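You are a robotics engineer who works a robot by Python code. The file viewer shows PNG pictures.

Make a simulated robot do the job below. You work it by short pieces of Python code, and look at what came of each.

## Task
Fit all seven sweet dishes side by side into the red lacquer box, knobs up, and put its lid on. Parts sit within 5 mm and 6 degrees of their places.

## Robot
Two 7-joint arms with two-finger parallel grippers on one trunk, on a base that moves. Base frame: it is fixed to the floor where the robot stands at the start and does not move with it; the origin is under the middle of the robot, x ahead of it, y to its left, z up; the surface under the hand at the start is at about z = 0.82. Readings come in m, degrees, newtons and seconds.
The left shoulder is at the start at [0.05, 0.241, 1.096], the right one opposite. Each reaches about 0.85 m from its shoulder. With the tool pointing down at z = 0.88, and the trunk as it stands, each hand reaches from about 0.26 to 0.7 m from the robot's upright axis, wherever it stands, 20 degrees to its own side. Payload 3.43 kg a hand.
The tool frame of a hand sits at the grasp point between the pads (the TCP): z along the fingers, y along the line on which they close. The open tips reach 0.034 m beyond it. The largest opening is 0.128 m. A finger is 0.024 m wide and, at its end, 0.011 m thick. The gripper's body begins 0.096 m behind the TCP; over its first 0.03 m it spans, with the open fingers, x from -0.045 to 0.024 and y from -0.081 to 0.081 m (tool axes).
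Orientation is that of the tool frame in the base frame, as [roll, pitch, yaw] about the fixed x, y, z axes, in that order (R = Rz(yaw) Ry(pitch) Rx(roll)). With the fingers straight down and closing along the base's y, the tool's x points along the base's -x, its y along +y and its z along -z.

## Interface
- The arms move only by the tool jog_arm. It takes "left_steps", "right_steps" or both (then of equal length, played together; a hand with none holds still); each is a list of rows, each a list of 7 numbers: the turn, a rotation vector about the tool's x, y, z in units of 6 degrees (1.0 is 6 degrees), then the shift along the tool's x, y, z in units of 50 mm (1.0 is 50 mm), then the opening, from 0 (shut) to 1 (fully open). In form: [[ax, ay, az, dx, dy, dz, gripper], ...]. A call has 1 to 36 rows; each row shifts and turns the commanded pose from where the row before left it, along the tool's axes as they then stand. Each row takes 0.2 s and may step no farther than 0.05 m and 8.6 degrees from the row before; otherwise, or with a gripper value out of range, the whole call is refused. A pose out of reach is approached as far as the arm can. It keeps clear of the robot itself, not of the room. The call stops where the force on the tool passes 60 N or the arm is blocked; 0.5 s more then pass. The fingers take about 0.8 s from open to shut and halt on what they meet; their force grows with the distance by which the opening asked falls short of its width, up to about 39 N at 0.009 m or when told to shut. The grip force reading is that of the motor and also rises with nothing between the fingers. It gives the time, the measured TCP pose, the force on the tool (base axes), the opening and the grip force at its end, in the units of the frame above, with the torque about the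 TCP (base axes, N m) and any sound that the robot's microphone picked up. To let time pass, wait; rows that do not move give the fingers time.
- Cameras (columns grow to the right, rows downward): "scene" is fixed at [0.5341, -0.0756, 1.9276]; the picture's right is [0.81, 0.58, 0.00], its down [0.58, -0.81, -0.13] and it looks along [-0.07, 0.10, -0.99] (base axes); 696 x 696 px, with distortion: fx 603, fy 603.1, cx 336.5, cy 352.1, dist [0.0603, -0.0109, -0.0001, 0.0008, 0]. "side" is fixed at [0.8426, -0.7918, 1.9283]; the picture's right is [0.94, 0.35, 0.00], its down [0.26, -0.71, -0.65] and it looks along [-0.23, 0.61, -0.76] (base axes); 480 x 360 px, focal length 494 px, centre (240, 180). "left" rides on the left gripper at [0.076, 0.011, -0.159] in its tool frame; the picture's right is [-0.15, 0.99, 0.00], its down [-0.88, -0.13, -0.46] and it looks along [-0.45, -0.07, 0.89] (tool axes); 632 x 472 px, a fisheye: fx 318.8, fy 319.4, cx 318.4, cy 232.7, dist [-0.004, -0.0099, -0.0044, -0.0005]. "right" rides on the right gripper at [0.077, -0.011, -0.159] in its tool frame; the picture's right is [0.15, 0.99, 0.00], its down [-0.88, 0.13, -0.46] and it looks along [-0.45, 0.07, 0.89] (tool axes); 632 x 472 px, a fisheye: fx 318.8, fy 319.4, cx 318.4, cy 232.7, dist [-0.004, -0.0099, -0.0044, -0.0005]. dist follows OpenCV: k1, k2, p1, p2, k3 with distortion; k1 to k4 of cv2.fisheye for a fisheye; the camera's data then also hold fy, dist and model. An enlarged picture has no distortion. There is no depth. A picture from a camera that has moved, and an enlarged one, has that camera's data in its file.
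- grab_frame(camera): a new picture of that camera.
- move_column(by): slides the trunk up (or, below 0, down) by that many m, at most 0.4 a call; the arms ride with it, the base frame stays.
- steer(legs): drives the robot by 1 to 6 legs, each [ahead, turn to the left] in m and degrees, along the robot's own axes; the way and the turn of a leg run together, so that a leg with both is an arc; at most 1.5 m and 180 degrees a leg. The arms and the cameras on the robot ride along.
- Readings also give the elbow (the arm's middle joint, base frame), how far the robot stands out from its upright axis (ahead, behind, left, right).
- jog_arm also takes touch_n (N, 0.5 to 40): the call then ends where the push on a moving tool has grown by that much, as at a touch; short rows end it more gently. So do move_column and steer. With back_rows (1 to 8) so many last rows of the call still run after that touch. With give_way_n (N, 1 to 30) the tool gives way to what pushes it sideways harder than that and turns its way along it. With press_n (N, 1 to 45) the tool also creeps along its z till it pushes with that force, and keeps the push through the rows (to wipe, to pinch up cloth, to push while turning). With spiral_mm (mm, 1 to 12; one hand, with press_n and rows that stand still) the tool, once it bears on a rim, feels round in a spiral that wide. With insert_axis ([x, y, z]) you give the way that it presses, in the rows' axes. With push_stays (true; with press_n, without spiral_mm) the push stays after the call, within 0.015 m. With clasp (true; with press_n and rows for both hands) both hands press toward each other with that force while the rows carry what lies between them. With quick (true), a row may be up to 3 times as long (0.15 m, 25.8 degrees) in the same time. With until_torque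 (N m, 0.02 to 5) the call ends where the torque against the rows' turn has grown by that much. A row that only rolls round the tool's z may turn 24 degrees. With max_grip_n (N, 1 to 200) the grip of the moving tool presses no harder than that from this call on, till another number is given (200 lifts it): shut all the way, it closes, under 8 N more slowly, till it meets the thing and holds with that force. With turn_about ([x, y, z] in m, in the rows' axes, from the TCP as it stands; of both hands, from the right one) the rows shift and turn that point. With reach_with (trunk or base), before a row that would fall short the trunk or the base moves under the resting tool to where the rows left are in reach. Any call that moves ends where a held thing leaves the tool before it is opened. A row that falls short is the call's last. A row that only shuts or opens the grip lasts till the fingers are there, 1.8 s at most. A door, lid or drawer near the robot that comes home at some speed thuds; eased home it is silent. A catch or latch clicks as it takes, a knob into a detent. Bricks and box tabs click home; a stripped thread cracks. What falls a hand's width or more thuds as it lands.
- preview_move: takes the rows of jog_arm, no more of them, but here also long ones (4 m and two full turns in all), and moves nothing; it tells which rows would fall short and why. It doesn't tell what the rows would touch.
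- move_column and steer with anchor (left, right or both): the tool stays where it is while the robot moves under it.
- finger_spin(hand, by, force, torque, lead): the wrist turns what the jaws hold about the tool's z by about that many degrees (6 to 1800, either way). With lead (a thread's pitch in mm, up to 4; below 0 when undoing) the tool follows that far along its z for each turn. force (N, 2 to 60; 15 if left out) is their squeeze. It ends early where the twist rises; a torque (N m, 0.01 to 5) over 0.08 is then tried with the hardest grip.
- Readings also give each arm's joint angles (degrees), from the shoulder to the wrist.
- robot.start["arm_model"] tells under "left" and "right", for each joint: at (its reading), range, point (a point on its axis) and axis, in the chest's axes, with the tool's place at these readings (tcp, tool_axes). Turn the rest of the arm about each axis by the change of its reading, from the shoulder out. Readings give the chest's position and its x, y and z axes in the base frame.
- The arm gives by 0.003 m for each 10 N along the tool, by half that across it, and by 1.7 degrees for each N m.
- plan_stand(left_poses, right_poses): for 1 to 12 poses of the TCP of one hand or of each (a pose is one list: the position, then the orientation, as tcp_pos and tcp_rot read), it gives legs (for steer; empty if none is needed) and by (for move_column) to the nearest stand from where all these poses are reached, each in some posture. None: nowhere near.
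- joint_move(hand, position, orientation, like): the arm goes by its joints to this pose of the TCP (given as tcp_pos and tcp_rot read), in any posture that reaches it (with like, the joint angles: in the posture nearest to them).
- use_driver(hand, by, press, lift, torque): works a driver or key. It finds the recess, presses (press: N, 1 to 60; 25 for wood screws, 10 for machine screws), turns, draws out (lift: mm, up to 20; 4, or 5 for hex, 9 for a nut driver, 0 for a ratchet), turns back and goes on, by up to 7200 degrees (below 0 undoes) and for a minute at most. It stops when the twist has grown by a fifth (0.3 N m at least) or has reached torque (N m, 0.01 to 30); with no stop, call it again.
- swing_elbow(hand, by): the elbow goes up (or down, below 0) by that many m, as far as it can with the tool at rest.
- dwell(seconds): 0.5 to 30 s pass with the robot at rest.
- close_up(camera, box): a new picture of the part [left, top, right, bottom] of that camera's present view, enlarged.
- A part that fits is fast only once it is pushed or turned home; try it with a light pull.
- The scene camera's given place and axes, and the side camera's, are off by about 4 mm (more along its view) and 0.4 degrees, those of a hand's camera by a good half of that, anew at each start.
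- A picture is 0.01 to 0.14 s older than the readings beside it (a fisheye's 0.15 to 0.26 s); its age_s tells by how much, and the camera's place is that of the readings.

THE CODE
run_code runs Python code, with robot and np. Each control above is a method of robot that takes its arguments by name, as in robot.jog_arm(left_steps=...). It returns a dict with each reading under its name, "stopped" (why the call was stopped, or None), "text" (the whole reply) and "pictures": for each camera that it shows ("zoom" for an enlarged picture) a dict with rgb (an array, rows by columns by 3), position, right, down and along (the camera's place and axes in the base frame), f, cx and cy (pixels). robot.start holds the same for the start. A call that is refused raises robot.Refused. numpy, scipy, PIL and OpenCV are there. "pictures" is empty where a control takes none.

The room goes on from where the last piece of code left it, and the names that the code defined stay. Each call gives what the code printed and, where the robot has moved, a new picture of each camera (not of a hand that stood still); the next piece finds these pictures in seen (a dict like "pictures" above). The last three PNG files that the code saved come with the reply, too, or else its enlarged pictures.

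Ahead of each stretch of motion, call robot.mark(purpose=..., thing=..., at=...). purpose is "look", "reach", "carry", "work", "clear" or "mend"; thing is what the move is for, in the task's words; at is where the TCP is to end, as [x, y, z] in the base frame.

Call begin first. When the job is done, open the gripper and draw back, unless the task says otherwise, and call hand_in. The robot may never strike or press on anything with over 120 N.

Request:
begin()

```text
The code runs in /workdir/runs/start0.
time: 0.0
left_tcp_pos: [0.2689, 0.1439, 1.1438]
left_tcp_rot: [179.9, 0.0, -179.9]
left_ft_force: [0.2, 1.1, 0.0]
left_ft_torque: [-0.02, -0.01, -0.01]
left_gripper_width: 0.1281
left_finger_force: 0.0
left_joint angles: [121.5, 36.2, -65.2, 112.6, -45.4, 115.2, -87.1]
left_elbow: [0.2679, 0.4098, 1.2403]
right_tcp_pos: [0.428, -0.1052, 1.0391]
right_tcp_rot: [-180.0, -0.1, -180.0]
right_ft_force: [0.7, -0.1, -0.2]
right_ft_torque: [0.01, -0.01, -0.04]
right_gripper_width: 0.1279
right_finger_force: 0.0
right_joint angles: [98.0, 25.7, -67.2, 95.6, -79.2, 115.2, -106.1]
right_elbow: [0.3318, -0.3595, 1.1432]
trunk travel left (down, up): [-0.267, 0.134]
robot x, y, heading: [-0.0003, 0.0, 0.0]
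stands out: [0.472, 0.28, 0.478, 0.427]
chest position: [0.0012, -0.0007, 1.0953]
chest axes: [[1.0, 0.0, 0.0], [0.0, 1.0, 0.0], [0.0, 0.0, 1.0]]
at 0 s; pictures: scene, right, left, side
```

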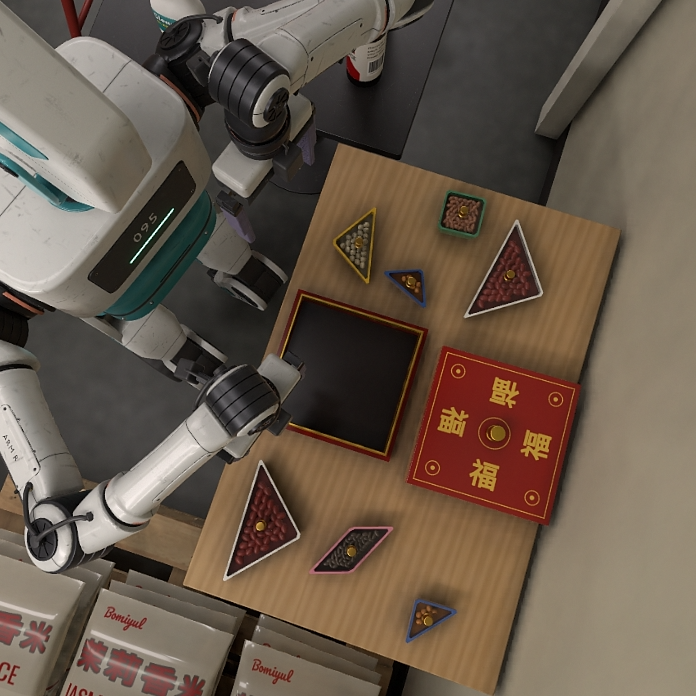

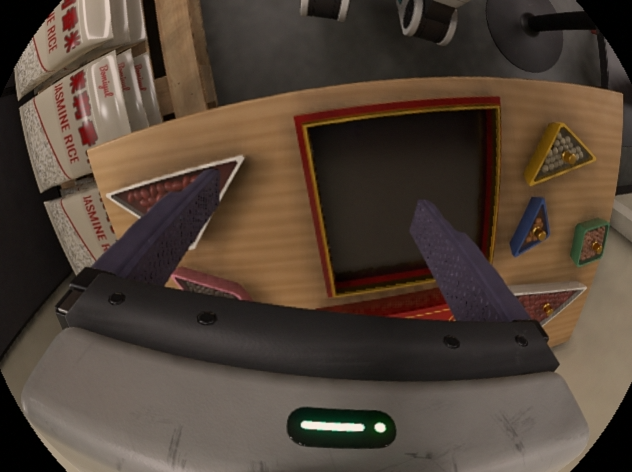

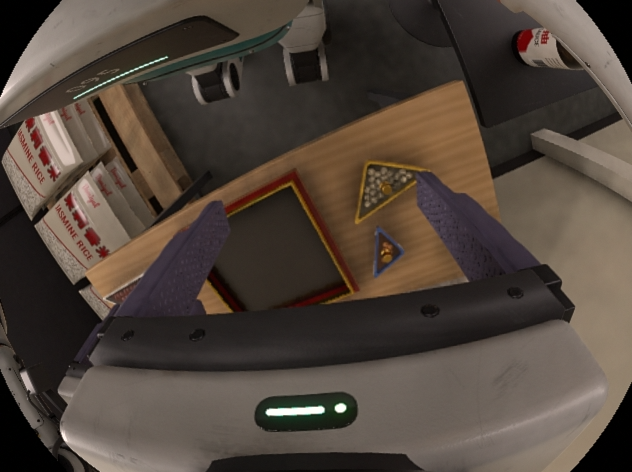

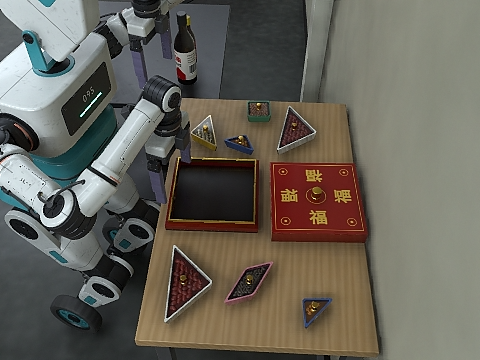

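```python
import cv2, json
from PIL import Image
st=robot.start
print(st.keys())
for k,p in st['pictures'].items():
    print(k,{a:b for a,b in p.items() if a!='rgb'})
print(st['arm_model'])
def sv(a,name): Image.fromarray(np.asarray(a).astype(np.uint8)).save(name)
r=robot.close_up(camera='scene',box=[320,170,560,340]); z1=r['pictures']['zoom']; print({a:b for a,b in z1.items() if a!='rgb'},z1['rgb'].shape); sv(z1['rgb'],'z1.png')
r=robot.close_up(camera='scene',box=[260,270,450,480]); z2=r['pictures']['zoom']; sv(z2['rgb'],'z2.png')
r=robot.close_up(camera='scene',box=[210,440,470,660]); z3=r['pictures']['zoom']; sv(z3['rgb'],'z3.png')
print(r['text'])
```

```text
dict_keys(['stopped', 'text', 'time', 'left_tcp_pos', 'left_tcp_rot', 'left_ft_force', 'left_ft_torque', 'left_gripper_width', 'left_finger_force', 'left_joint angles', 'left_elbow', 'right_tcp_pos', 'right_tcp_rot', 'right_ft_force', 'right_ft_torque', 'right_gripper_width', 'right_finger_force', 'right_joint angles', 'right_elbow', 'trunk travel left (down, up)', 'robot x, y, heading', 'stands out', 'chest position', 'chest axes', 'pictures', 'arm_model'])
scene {'position': array([ 0.5341, -0.0756,  1.9276]), 'right': array([0.8136, 0.5815, 0.    ]), 'down': array([ 0.5768, -0.807 , -0.1264]), 'along': array([-0.0735,  0.1028, -0.992 ]), 'f': 603.0, 'cx': 336.5, 'cy': 352.1, 'fy': 603.1, 'dist': array([ 0.0603, -0.0109, -0.0001,  0.0008,  0.    ]), 'model': 'radial', 'age_s': 0.05}
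right {'position': array([ 0.3516, -0.1169,  1.1981]), 'right': array([-0.148 ,  0.989 ,  0.0012]), 'down': array([0.8812, 0.1314, 0.454 ]), 'along': array([ 0.4488,  0.0682, -0.891 ]), 'f': 318.8, 'cx': 318.4, 'cy': 232.7, 'fy': 319.4, 'dist': array([-0.004 , -0.0099, -0.0044, -0.0005]), 'model': 'fisheye', 'age_s': 0.167}
left {'position': array([0.1929, 0.1558, 1.3046]), 'right': array([1.456e-01, 9.893e-01, 5.000e-04]), 'down': array([ 0.8806, -0.1299,  0.4556]), 'along': array([ 0.4508, -0.0658, -0.8902]), 'f': 318.8, 'cx': 318.4, 'cy': 232.7, 'fy': 319.4, 'dist': array([-0.004 , -0.0099, -0.0044, -0.0005]), 'model': 'fisheye', 'age_s': 0.17}
side {'position': array([ 0.8426, -0.7918,  1.9283]), 'right': array([0.9373, 0.3484, 0.    ]), 'down': array([ 0.2645, -0.7116, -0.6509]), 'along': array([-0.2268,  0.6101, -0.7592]), 'f': 494.5, 'cx': 240.0, 'cy': 180.0, 'age_s': 0.104}
{'left': {'at': [121.51, 36.22, -65.24, 112.65, -45.44, 115.16, -87.13], 'range': [[-66.0, 170.0], [-23.0, 147.0], [-147.0, 147.0], [2.0, 144.0], [-164.0, 164.0], [-115.0, 115.0], [-172.0, 172.0]], 'point': [[0.05, 0.1768, 0.0], [0.05, 0.2412, 0.0], [0.114, 0.2961, 0.0392], [0.268, 0.4097, 0.1435], [0.2783, 0.3282, 0.197], [0.2691, 0.1438, 0.2839], [0.2691, 0.1438, 0.2289]], 'axis': [[0.0, -1.0, 0.0], [-0.5226, 0.0, 0.8526], [-0.6879, -0.5908, -0.4216], [0.6855, -0.3379, -0.6449], [0.0447, 0.9037, -0.4259], [0.9988, -0.0496, -0.0004], [0.0005, 0.0008, 1.0]], 'slides': [False, False, False, False, False, False, False], 'tcp': [0.269, 0.1436, 0.0479], 'tool_axes': [[-1.0, -0.0005, 0.0005], [-0.0005, 1.0, -0.0008], [-0.0005, -0.0008, -1.0]]}, 'right': {'at': [98.01, 25.72, -67.16, 95.65, -79.21, 115.16, -106.14], 'range': [[-66.0, 170.0], [-23.0, 147.0], [-147.0, 147.0], [2.0, 144.0], [-164.0, 164.0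], [-115.0, 115.0], [-172.0, 172.0]], 'point': [[0.05, -0.1767, 0.0], [0.05, -0.2411, 0.0], [0.133, -0.2815, 0.0117], [0.3334, -0.3591, 0.0477], [0.3761, -0.2827, 0.0919], [0.4276, -0.1054, 0.1788], [0.4275, -0.1054, 0.1238]], 'axis': [[0.0, -1.0, 0.0], [0.1393, 0.0, -0.9902], [0.8921, -0.434, 0.1255], [-0.2952, -0.3497, 0.8891], [0.2525, 0.869, 0.4256], [-0.9604, 0.2785, 0.0011], [-0.0009, 0.0007, -1.0]], 'slides': [False, False, False, False, False, False, False], 'tcp': [0.4274, -0.1052, -0.0572], 'tool_axes': [[-1.0, 0.0006, 0.0009], [0.0006, 1.0, 0.0007], [-0.0009, 0.0007, -1.0]]}}
{'position': array([ 0.5341, -0.0756,  1.9276]), 'right': array([0.8136, 0.5815, 0.    ]), 'down': array([ 0.5768, -0.807 , -0.1264]), 'along': array([-0.0735,  0.1028, -0.992 ]), 'f': 1762.9, 'cx': 48.0, 'cy': 630.1, 'age_s': 0.05} (696, 696, 3)
2.69 times; it has an f, cx and cy of its own
at 0 s; pictures: z1.png, z2.png, z3.png
```

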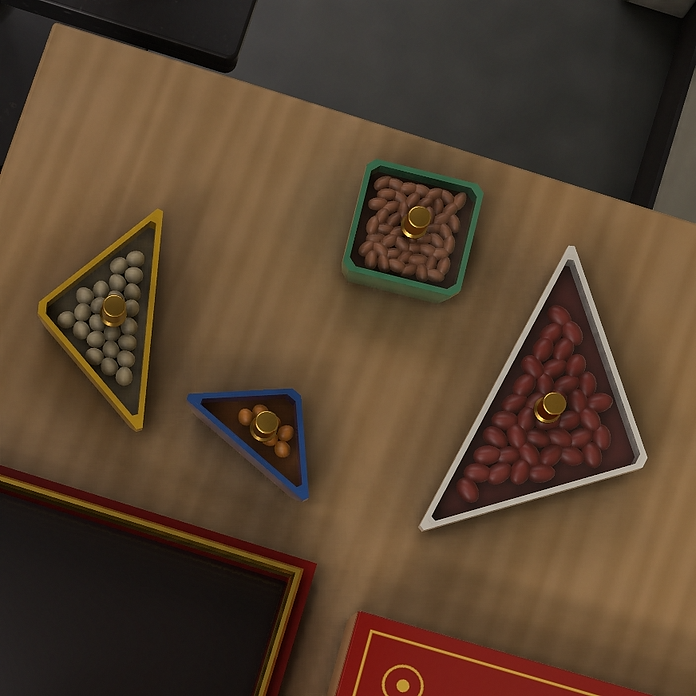

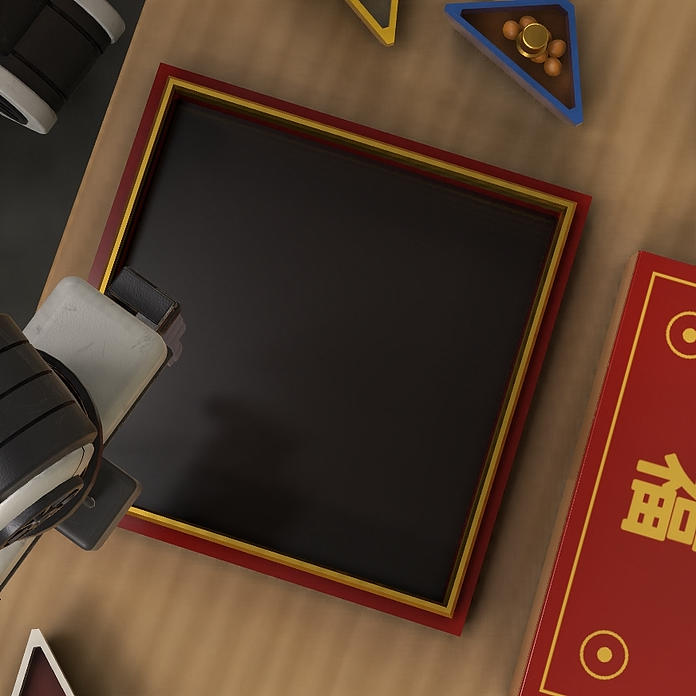

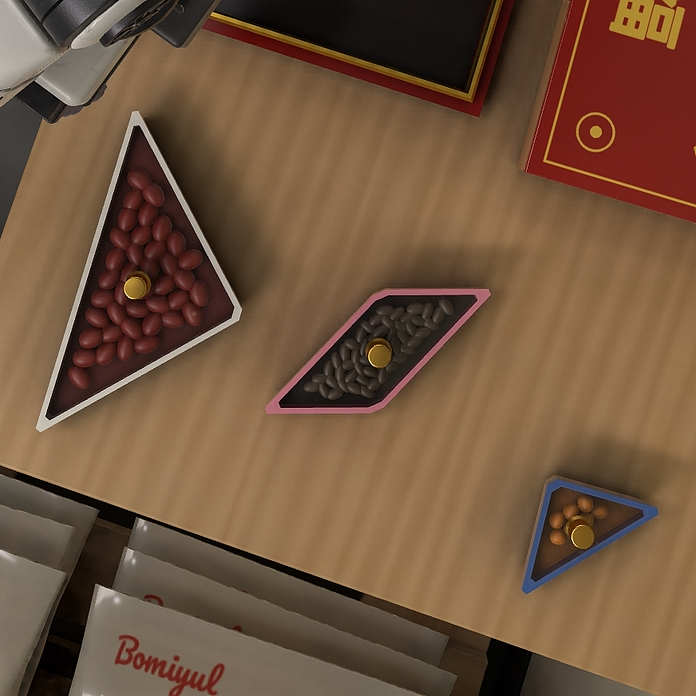

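```python
def zoom(cam,cx,cy,w,h=None,name=None):
    if h is None: h=w if cam=='scene' else w*0.75
    r=robot.close_up(camera=cam,box=[int(cx-w/2),int(cy-h/2),int(cx+w/2),int(cy+h/2)])
    z=r['pictures']['zoom']
    if name: sv(z['rgb'],name)
    return z
s1=zoom('side',220,290,130,name='s1.png')
s2=zoom('side',255,130,140,name='s2.png')
s3=zoom('side',265,200,220,name='s3.png')
print(s1['rgb'].shape,s1['f'])
```

```text
(360, 480, 3) 1826.0
at 0 s; pictures: s1.png, s2.png, s3.png
```

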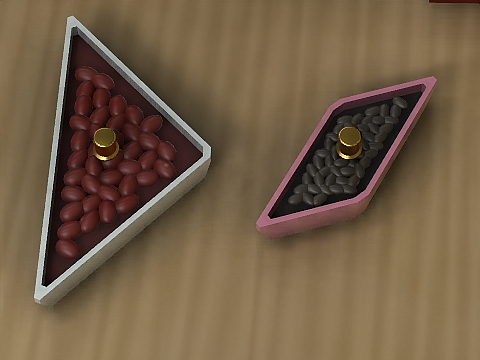

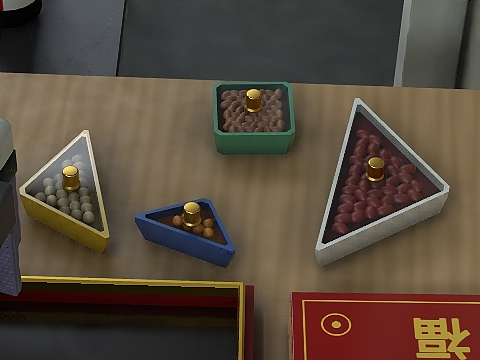

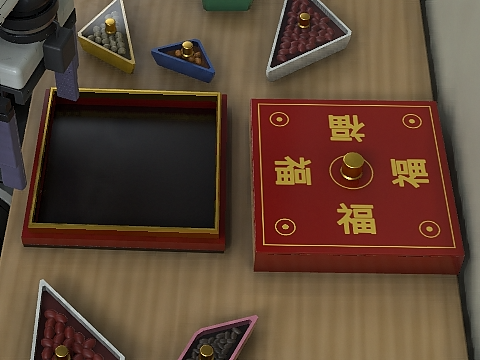

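```python
S={}
S['Y']=zoom('scene',358,245,116,name='a1.png')
S['B1']=zoom('scene',407,285,116)
S['G']=zoom('scene',462,215,116,name='a2.png')
S['W1']=zoom('scene',505,270,116,name='a3.png')
S['W2']=zoom('scene',262,520,130)
S['P']=zoom('scene',350,550,116)
S['B2']=zoom('scene',430,620,116)
for k in S: sv(S[k]['rgb'],'S_'+k+'.png'); print(k,S[k]['f'],S[k]['cx'],S[k]['cy'])
D={}
D['Y']=zoom('side',205,132,80); D['B1']=zoom('side',240,143,80); D['G']=zoom('side',259,112,80); D['W1']=zoom('side',296,130,80)
D['W2']=zoom('side',188,284,110); D['P']=zoom('side',249,283,80); D['B2']=zoom('side',316,311,80)
for k in D: sv(cv2.resize(D[k]['rgb'],None,fx=2,fy=2,interpolation=cv2.INTER_CUBIC),'D_'+k+'.png')
import os
print(os.getcwd())
```

```text
Y 3623.9 219.0 989.0
B1 3626.5 -74.9 750.3
G 3641.9 -404.5 1170.0
W1 3636.8 -660.2 840.0
W2 3242.5 746.7 -548.3
P 3631.6 267.1 -834.3
B2 3649.6 -210.9 -1250.7
/workdir/runs/start0
at 0 s; pictures: D_W2.png, D_P.png, D_B2.png
```

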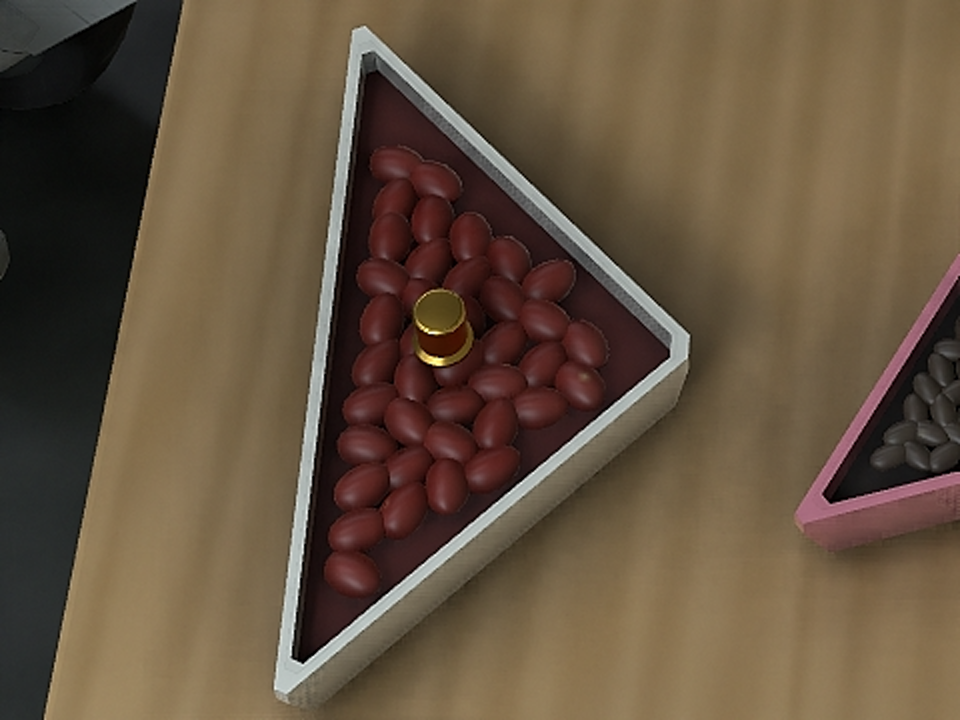

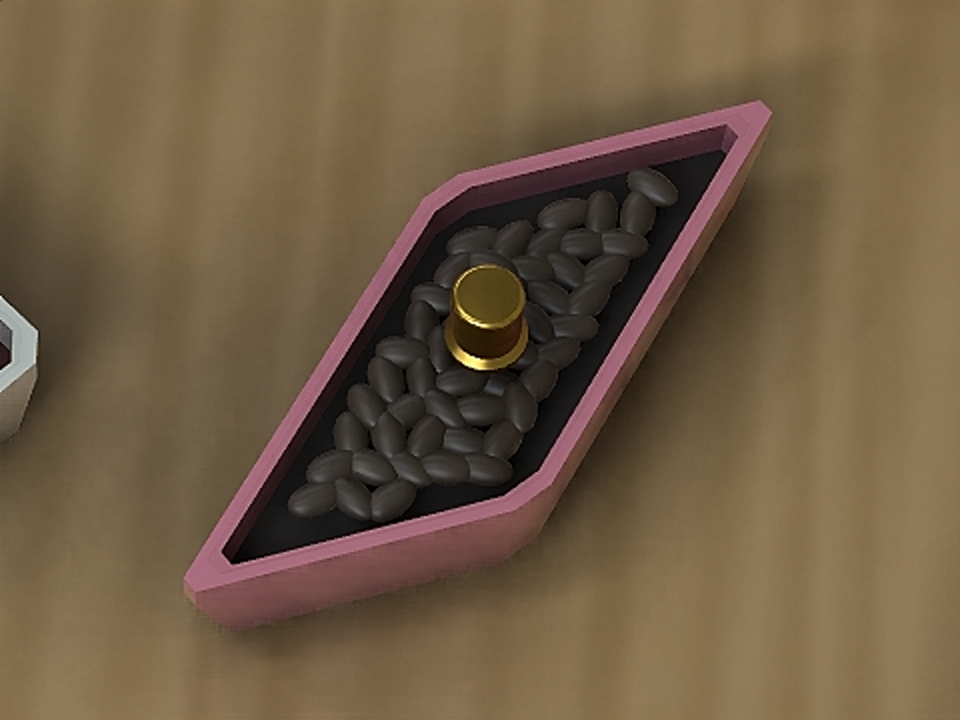

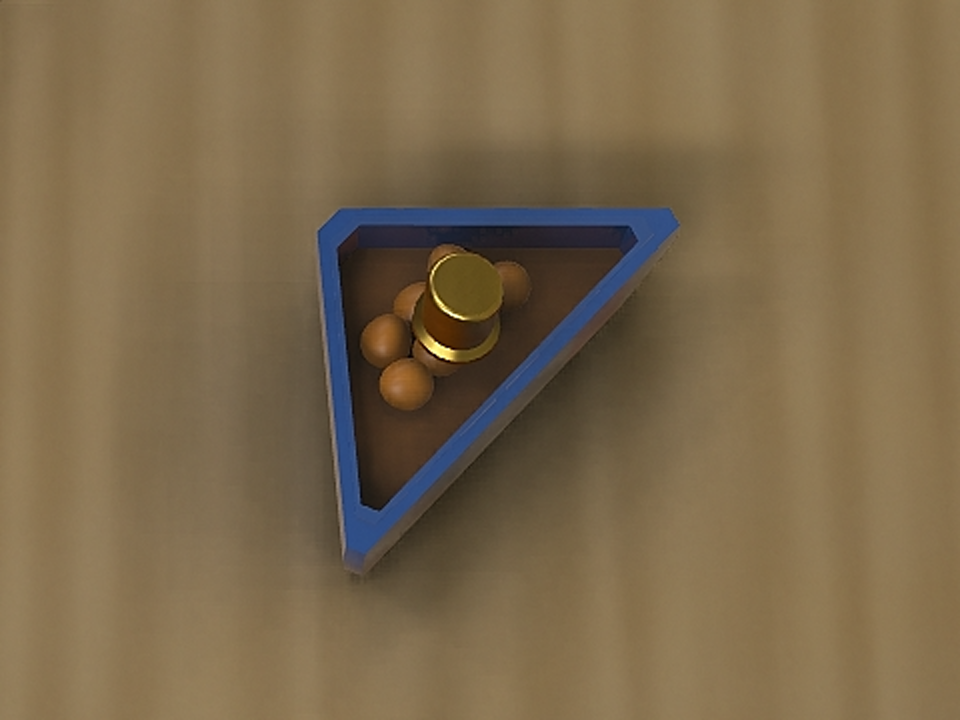

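View /workdir/runs/start0/S_Y.png

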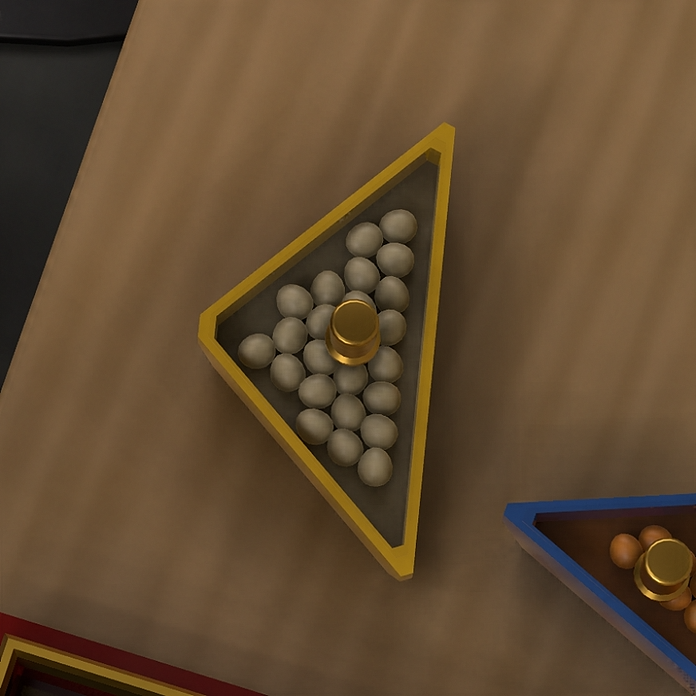

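View /workdir/runs/start0/S_B1.png

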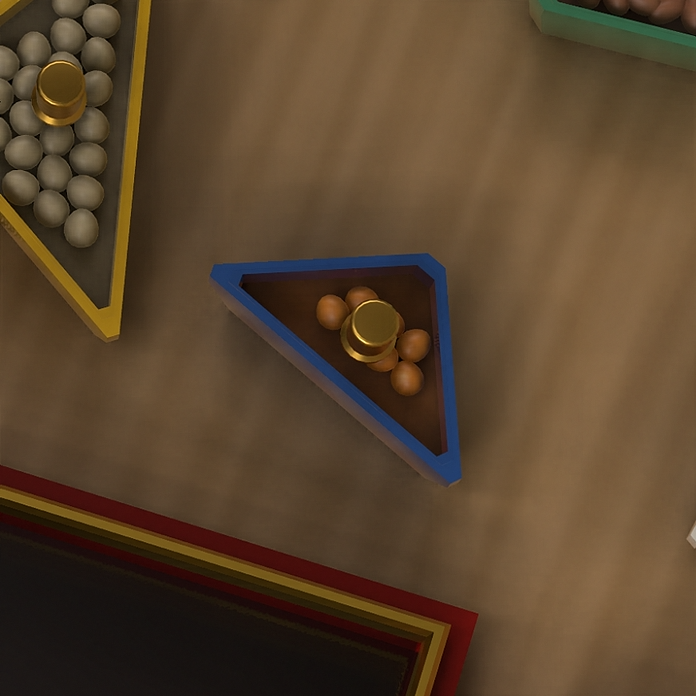

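View /workdir/runs/start0/S_G.png

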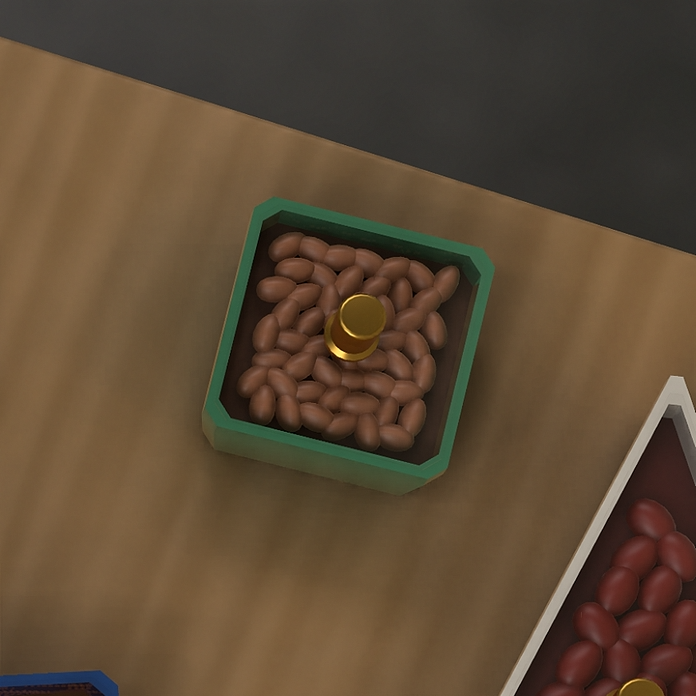

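View /workdir/runs/start0/S_W1.png

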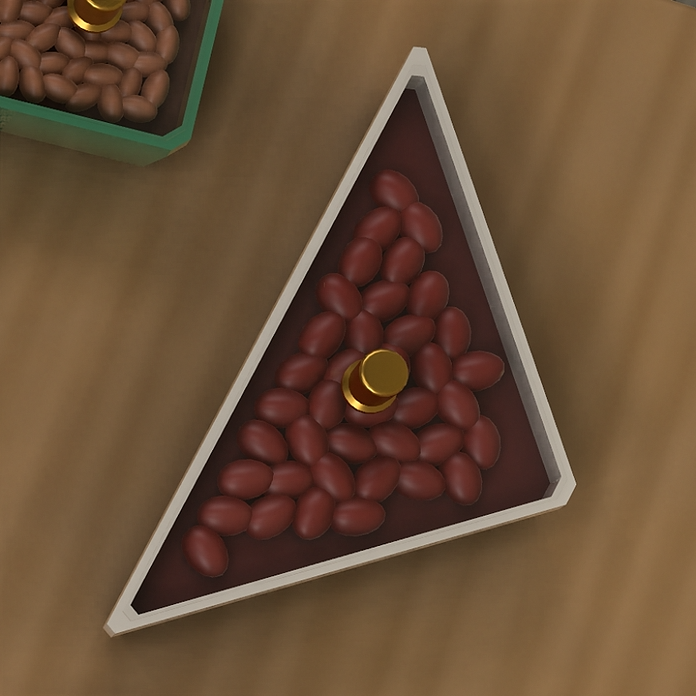

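View /workdir/runs/start0/S_W2.png

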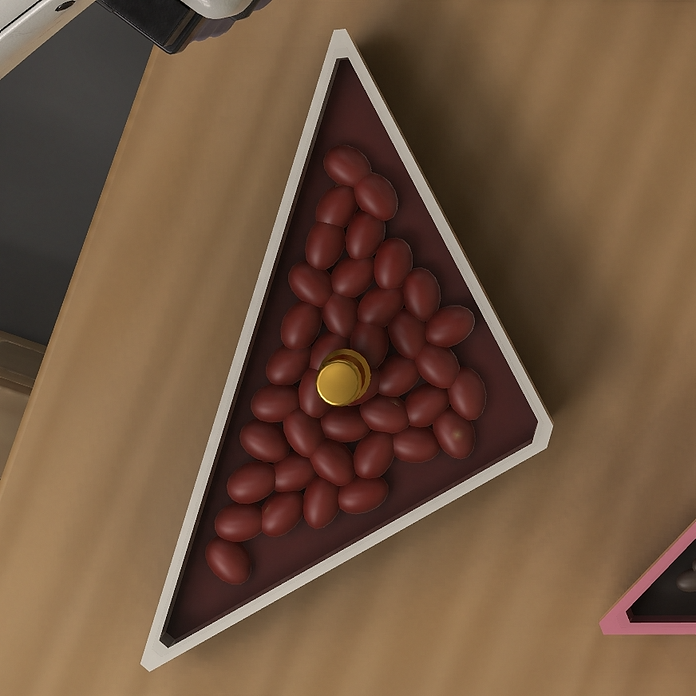

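View /workdir/runs/start0/S_P.png

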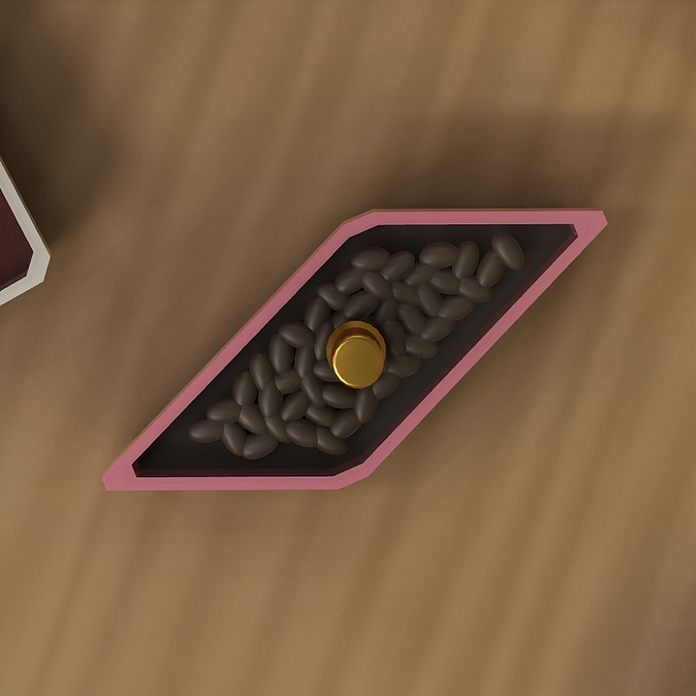

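View /workdir/runs/start0/S_B2.png

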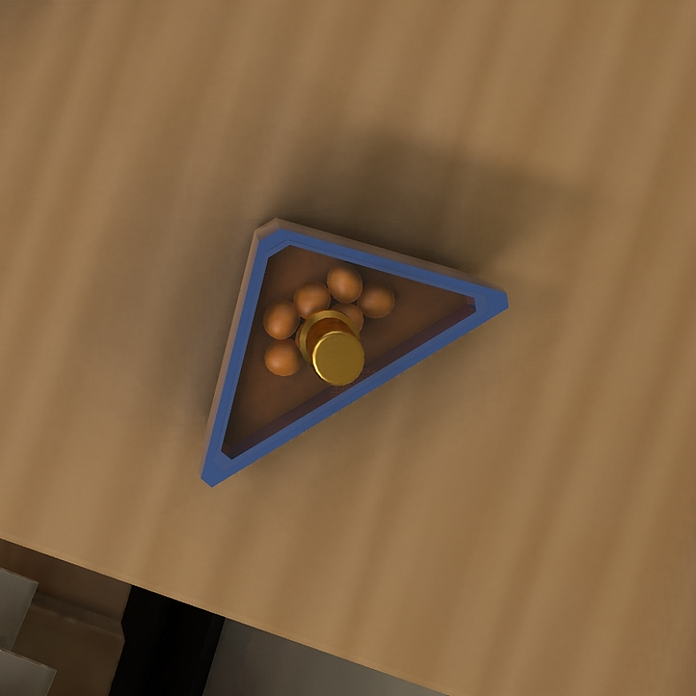

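View /workdir/runs/start0/D_Y.png

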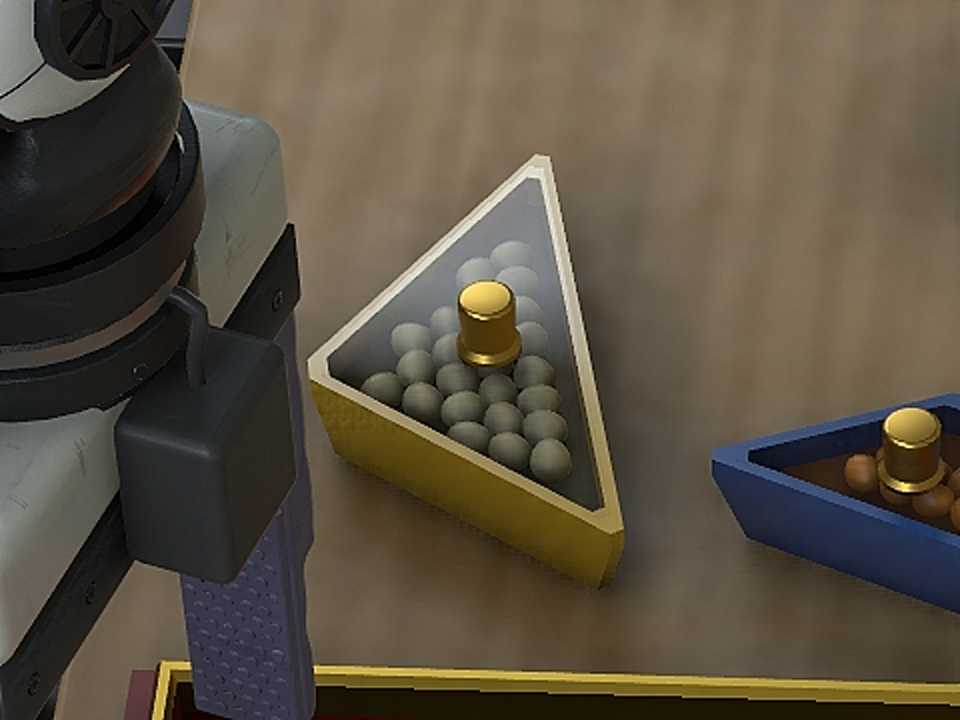

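View /workdir/runs/start0/D_G.png

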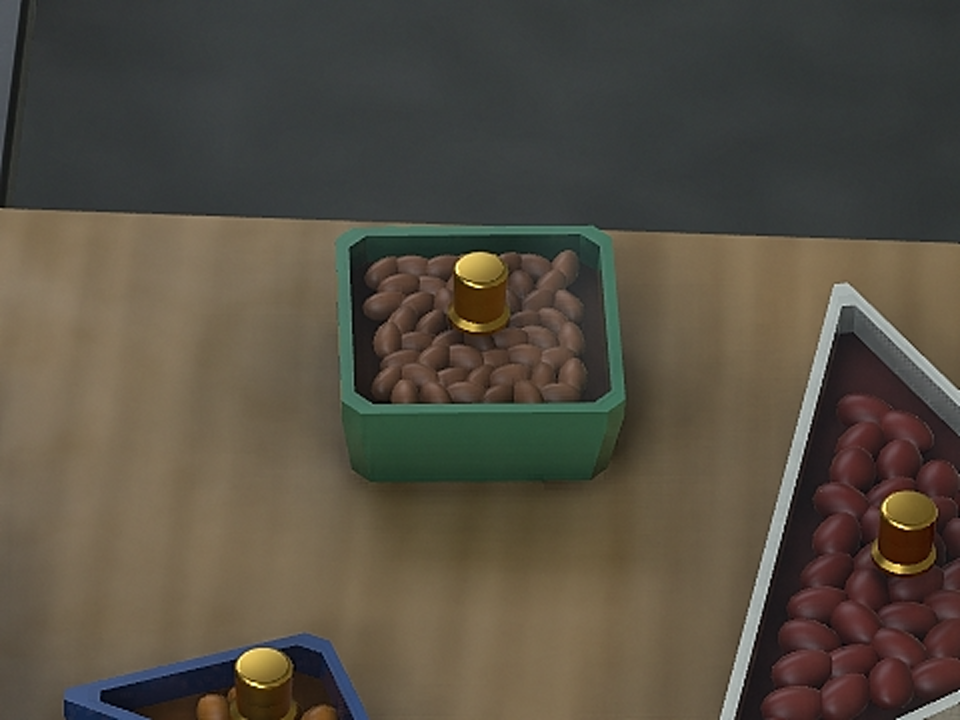

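View /workdir/runs/start0/D_W1.png

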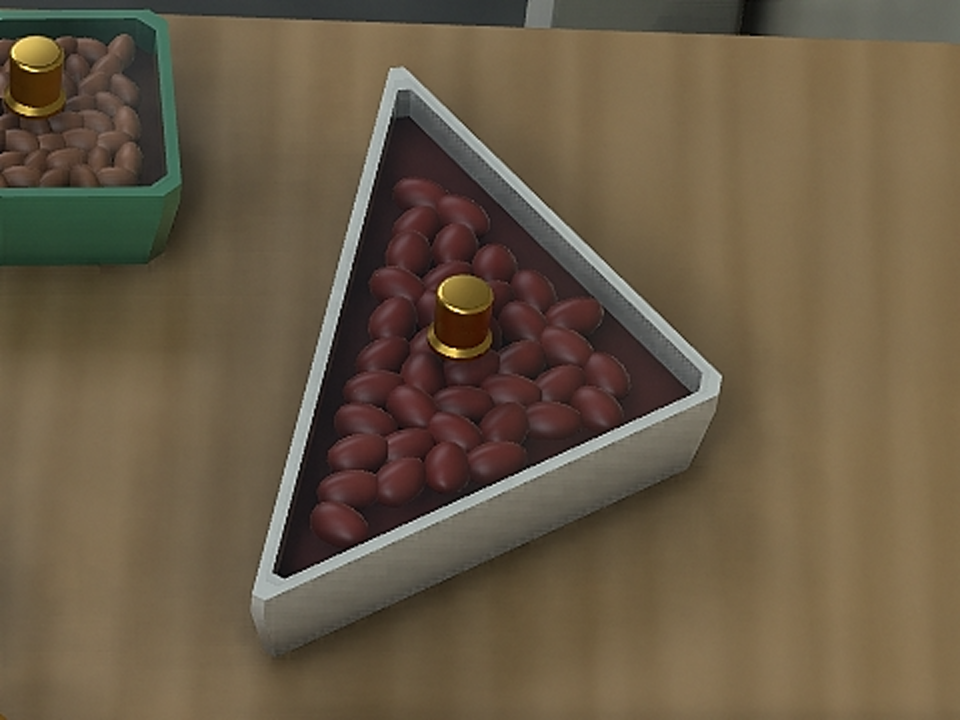

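View /workdir/runs/start0/D_B1.png

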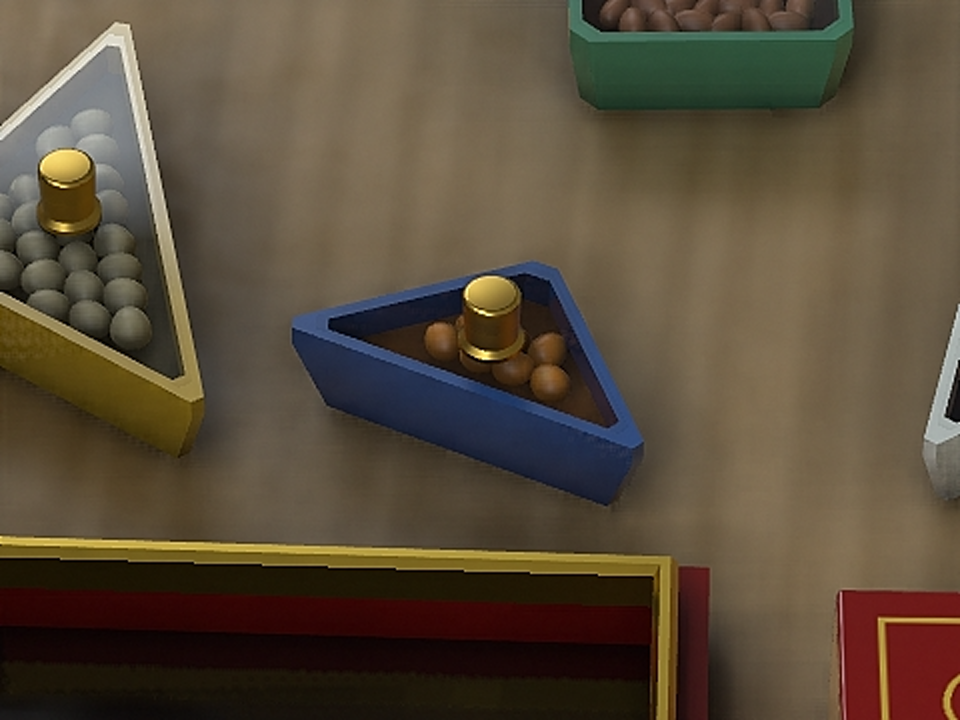

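```python
S['L']=zoom('scene',495,435,190,name='S_L.png')
D['L']=zoom('side',318,202,120); D['X']=zoom('side',212,195,120)
for k in ['L','X']: sv(cv2.resize(D[k]['rgb'],None,fx=2,fy=2,interpolation=cv2.INTER_CUBIC),'D_'+k+'.png')
S['X']=z2
```

```text
at 0 s; pictures: S_L.png, D_L.png, D_X.png
```

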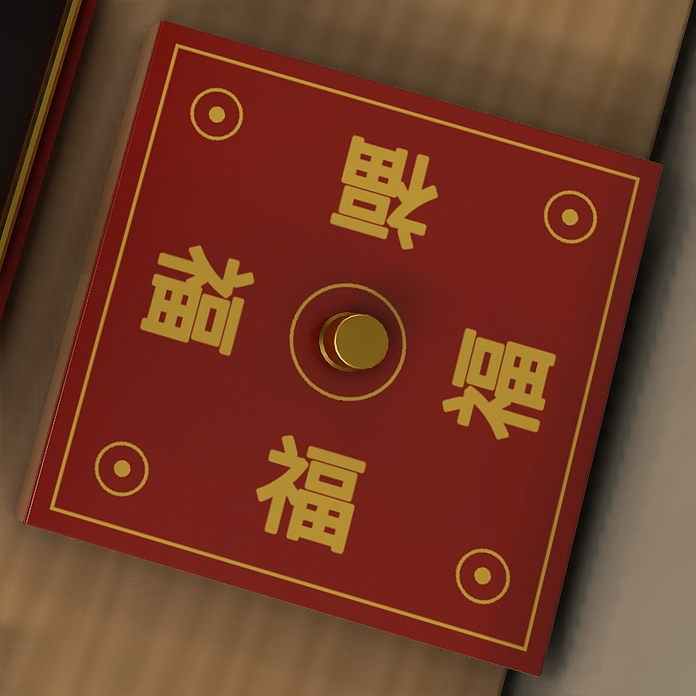

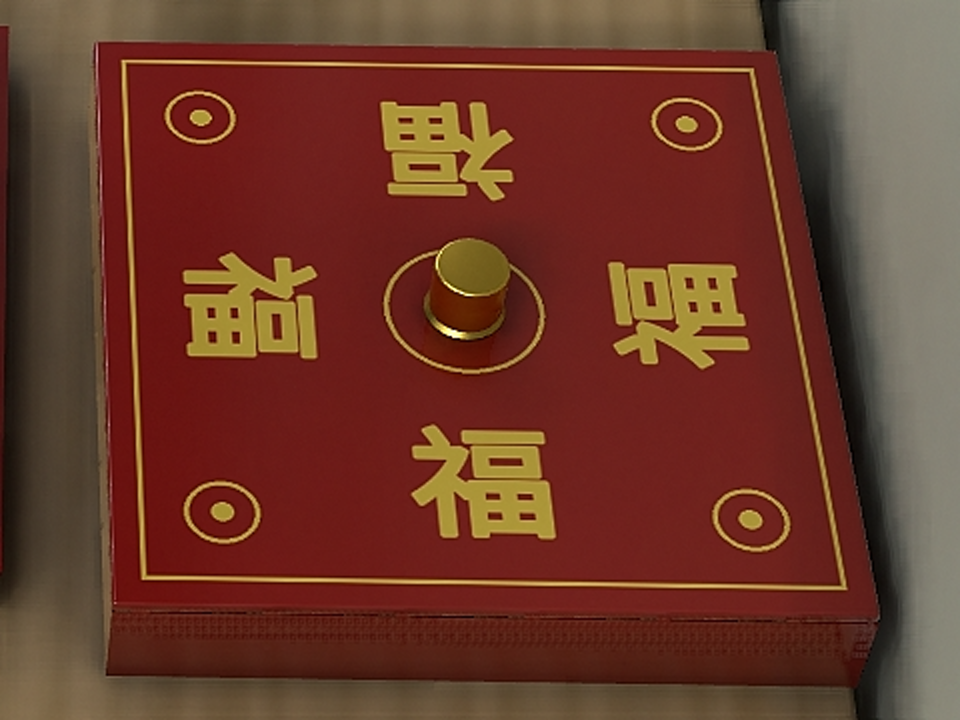

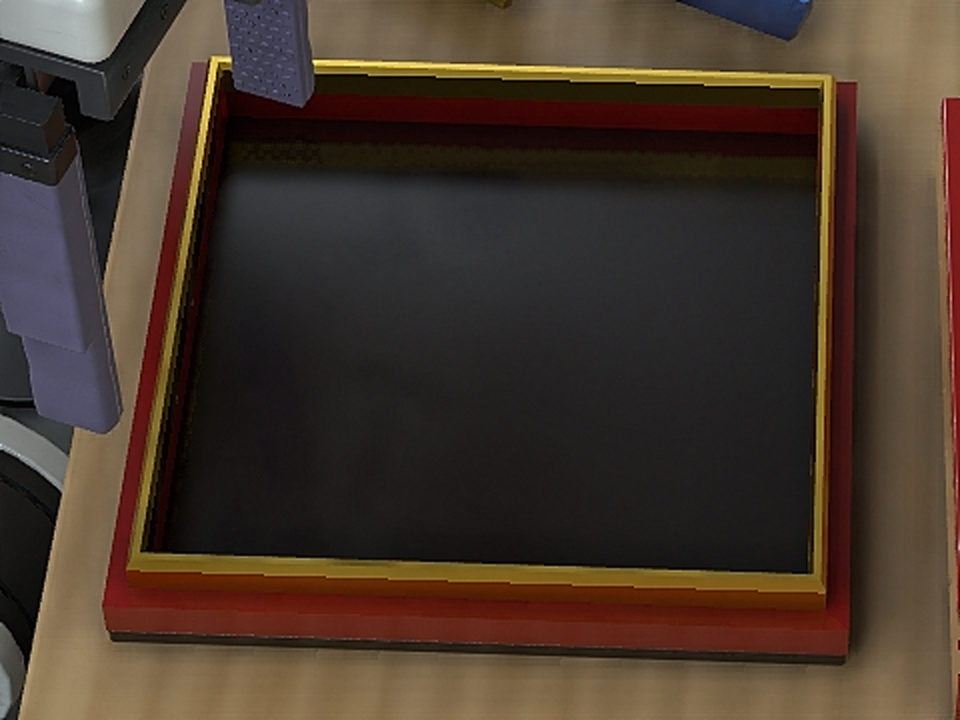

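```python
from scipy.spatial.transform import Rotation as Rot
from scipy.optimize import least_squares
np.set_printoptions(precision=4,suppress=True,linewidth=160)
def camR(p):
    M=np.array([p['right'],p['down'],p['along']],float).T
    U,_,Vt=np.linalg.svd(M); return U@Vt
def rayc(p,uv):
    d=np.array([(uv[0]-p['cx'])/p['f'],(uv[1]-p['cy'])/p.get('fy',p['f']),1.0])
    if 'dist' in p:
        K=np.array([[p['f'],0,p['cx']],[0,p['fy'],p['cy']],[0,0,1]])
        q=np.array([[uv]],float)
        if p['model']=='fisheye': x=cv2.fisheye.undistortPoints(q,K,np.array(p['dist']))[0,0]
        else: x=cv2.undistortPoints(q,K,np.array(p['dist']))[0,0]
        d=np.array([x[0],x[1],1])
    return d/np.linalg.norm(d)
def ray(p,uv): return np.array(p['position'],float),camR(p)@rayc(p,uv)
def tri(rays):
    A=np.zeros((3,3));b=np.zeros(3)
    for o,d in rays:
        M=np.eye(3)-np.outer(d,d);A+=M;b+=M@o
    x=np.linalg.solve(A,b)
    return x,[np.linalg.norm(np.cross(x-o,d)) for o,d in rays]
def onz(p,uv,z):
    o,d=ray(p,uv); return o+d*(z-o[2])/d[2]
KN={'Y':[(355.5,322),(486,298)],'B1':[(375.5,322),(492,294)],'G':[(363,316),(479.5,269)],'W1':[(384.5,372),(464.5,294)],'W2':[(339,383),(439,311)],'P':[(358,362),(489,296)],'B2':[(338.5,358.5),(466.5,286)],'L':[(361,341),(472,266)]}
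RIM={'Y':([(445,122),(456,128),(413,573),(401,576),(198,336),(200,314)],[(535,155),(549,156),(624,529),(611,535),(309,376),(307,358)]),
'B1':([(214,264),(429,253),(445,268),(461,477),(450,483),(210,276)],[(293,318),(533,261),(556,267),(643,440),(633,448),(291,329)]),
'G':([(273,197),(481,248),(495,269),(447,467),(425,479),(215,425),(203,406),(253,208)],[(352,227),(594,225),(612,236),(626,399),(608,412),(360,414),(341,401),(335,240)]),
'W1':([(414,47),(427,48),(576,484),(566,504),(113,634),(106,624)],[(390,69),(403,66),(722,376),(718,394),(264,600),(252,593)]),
'W2':([(334,30),(346,29),(553,427),(547,447),(149,672),(140,663)],[(352,30),(364,26),(690,336),(689,358),(286,695),(275,689)]),
'P':([(603,211),(608,223),(367,478),(340,489),(107,490),(102,478),(345,223),(372,211)],[(762,100),(772,111),(553,484),(522,506),(195,591),(184,577),(424,197),(457,175)]),
'B2':([(280,228),(507,293),(508,307),(212,488),(201,478),(259,240)],[(340,209),(670,208),(679,222),(362,555),(344,551),(318,231)]),
'L':([(161,20),(662,164),(541,676),(25,522),(217,114),(570,217),(483,576),(122,468)],[(95,42),(777,52),(879,620),(112,606),(200,117),(686,124),(751,519),(222,511)]),
'X':([(161,63),(592,197),(461,636),(169,76),(577,203),(453,618)],[(192,62),(857,83),(850,628),(210,57),(836,75),(826,591)])}
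for k in KN:
    x,e=tri([ray(S[k],KN[k][0]),ray(D[k],np.array(KN[k][1])/2)]); print('knob',k,x,round(e[0]*1000,1))
for k in RIM:
    for a,b in zip(*RIM[k]):
        x,e=tri([ray(S[k],a),ray(D[k],np.array(b)/2)]); print(k,x,round(e[0]*1000,1))
R0=zoom('right',400,200,300,name='R0.png'); R1=zoom('right',560,200,200,name='R1.png'); L0=zoom('left',340,225,220,name='L0.png')
for z in (R0,R1,L0): print({a:b for a,b in z.items() if a!='rgb'})
```

```text
knob Y [0.3653 0.2149 0.8844] 9.1
knob B1 [0.483  0.209  0.8853] 8.7
knob G [0.4857 0.3679 0.8881] 9.1
knob W1 [0.618  0.3184 0.8879] 8.5
knob W2 [ 0.5174 -0.2839  0.8832] 7.1
knob P [ 0.6656 -0.2284  0.8845] 7.2
knob B2 [ 0.8286 -0.2428  0.8862] 7.3
knob L [0.7496 0.0727 0.9057] 7.9
Y [0.3484 0.2866 0.8676] 9.4
Y [0.3524 0.2867 0.8684] 9.3
Y [0.4218 0.1667 0.8668] 8.7
Y [0.4194 0.164  0.8663] 8.7
Y [0.3264 0.1887 0.8671] 9.2
Y [0.3229 0.1947 0.8669] 9.0
B1 [0.4325 0.2006 0.8669] 8.8
B1 [0.483  0.2402 0.8686] 9.0
B1 [0.4896 0.2388 0.87  ] 8.9
B1 [0.5299 0.1896 0.8688] 8.5
B1 [0.5284 0.1863 0.8686] 8.4
B1 [0.4336 0.1969 0.8668] 8.9
G [0.4419 0.3903 0.8716] 9.1
G [0.5027 0.4133 0.8723] 8.4
G [0.5095 0.4094 0.8737] 8.8
G [0.5323 0.3512 0.8708] 8.5
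G [0.5292 0.3444 0.8709] 8.3
G [0.4681 0.3223 0.8693] 8.7
G [0.4618 0.3249 0.8696] 8.7
G [0.439  0.3843 0.8708] 9.0
W1 [0.5712 0.4128 0.8726] 8.7
W1 [0.5744 0.4143 0.8734] 8.8
W1 [0.6846 0.3292 0.8718] 8.2
W1 [0.6854 0.3223 0.8719] 8.3
W1 [0.5984 0.2129 0.8699] 8.2
W1 [0.595  0.2142 0.87  ] 8.3
W2 [ 0.4495 -0.1994  0.8651] 7.6
W2 [ 0.4523 -0.1969  0.8652] 7.7
W2 [ 0.5806 -0.2585  0.8666] 7.1
W2 [ 0.5827 -0.2646  0.8661] 7.0
W2 [ 0.5216 -0.393   0.8665] 6.7
W2 [ 0.5178 -0.3925  0.8662] 6.4
P [ 0.7002 -0.1566  0.8678] 7.4
P [ 0.7031 -0.1585  0.8682] 7.5
P [ 0.6883 -0.2548  0.8685] 6.9
P [ 0.684  -0.2615  0.8686] 6.7
P [ 0.6307 -0.3002  0.8675] 7.1
P [ 0.6277 -0.2984  0.8678] 7.1
P [ 0.6426 -0.202   0.8669] 7.5
P [ 0.6471 -0.1948  0.8668] 7.4
B2 [ 0.801  -0.2265  0.8687] 7.3
B2 [ 0.8614 -0.204   0.8696] 7.5
B2 [ 0.8636 -0.2068  0.8703] 7.3
B2 [ 0.8242 -0.2939  0.8695] 7.5
B2 [ 0.8207 -0.2937  0.8682] 7.4
B2 [ 0.7981 -0.2325  0.8686] 7.2
L [0.5938 0.147  0.8812] 8.0
L [0.8242 0.227  0.8831] 7.5
L [ 0.9061 -0.0023  0.8802] 8.1
L [ 0.6749 -0.0828  0.879 ] 7.9
L [0.6403 0.125  0.8823] 8.2
L [0.8018 0.1805 0.8845] 8.0
L [0.8592 0.0195 0.8838] 7.8
L [ 0.6972 -0.0365  0.8817] 7.8
X [0.3242 0.0851 0.8598] 9.0
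X [0.5576 0.16   0.8623] 8.3
X [ 0.6341 -0.0716  0.8623] 7.7
X [0.3345 0.0803 0.8712] 8.5
X [0.5526 0.1499 0.8748] 8.3
X [ 0.6242 -0.0667  0.8718] 8.1
Traceback (most recent call last):
  File "code5", line 40, in <module>
    R0=zoom('right',400,200,300,name='R0.png'); R1=zoom('right',560,200,200,name='R1.png'); L0=zoom('left',340,225,220,name='L0.png')
                                                   ~~~~^^^^^^^^^^^^^^^^^^^^^^^^^^^^^^^^^^^
  File "code2", line 3, in zoom
    r=robot.close_up(camera=cam,box=[int(cx-w/2),int(cy-h/2),int(cx+w/2),int(cy+h/2)])
Refused: 660 is not a number from 0 to 632
at 0 s; pictures: R0.png
```

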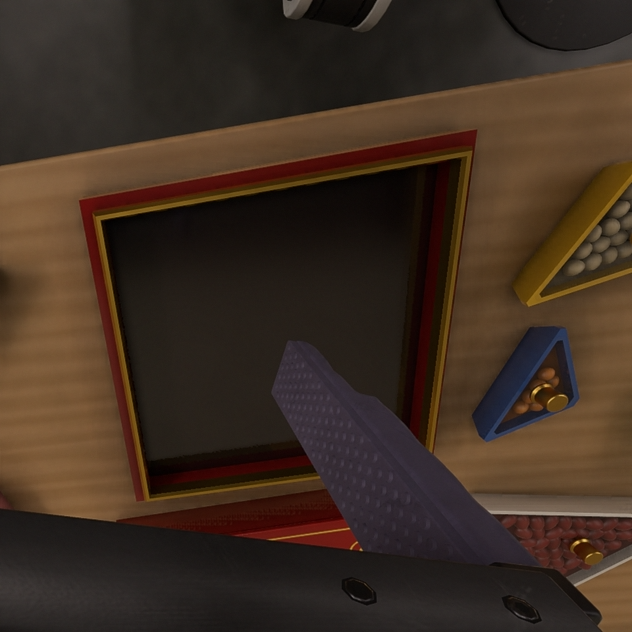

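```python
R1=zoom('right',560,200,140,140,name='R1.png'); L0=zoom('left',340,225,200,200,name='L0.png'); R2=zoom('right',180,200,160,160,name='R2.png')
for z in (R0,R1,L0,R2): print({a:b for a,b in z.items() if a!='rgb'})
```

```text
{'position': array([ 0.3516, -0.1169,  1.1981]), 'right': array([-0.148 ,  0.989 ,  0.0012]), 'down': array([0.8812, 0.1314, 0.454 ]), 'along': array([ 0.4488,  0.0682, -0.891 ]), 'f': 512.5, 'cx': 120.5, 'cy': 395.5, 'age_s': 0.167}
{'position': array([ 0.3516, -0.1169,  1.1981]), 'right': array([-0.148 ,  0.989 ,  0.0012]), 'down': array([0.8812, 0.1314, 0.454 ]), 'along': array([ 0.4488,  0.0682, -0.891 ]), 'f': 591.4, 'cx': -355.5, 'cy': 423.2, 'age_s': 0.167}
{'position': array([0.1929, 0.1558, 1.3046]), 'right': array([0.1456, 0.9893, 0.0005]), 'down': array([ 0.8806, -0.1299,  0.4556]), 'along': array([ 0.4508, -0.0658, -0.8902]), 'f': 924.0, 'cx': 243.0, 'cy': 342.0, 'age_s': 0.17}
{'position': array([ 0.3516, -0.1169,  1.1981]), 'right': array([-0.148 ,  0.989 ,  0.0012]), 'down': array([0.8812, 0.1314, 0.454 ]), 'along': array([ 0.4488,  0.0682, -0.891 ]), 'f': 920.4, 'cx': 802.9, 'cy': 440.0, 'age_s': 0.167}
at 0 s; pictures: R1.png, L0.png, R2.png
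```

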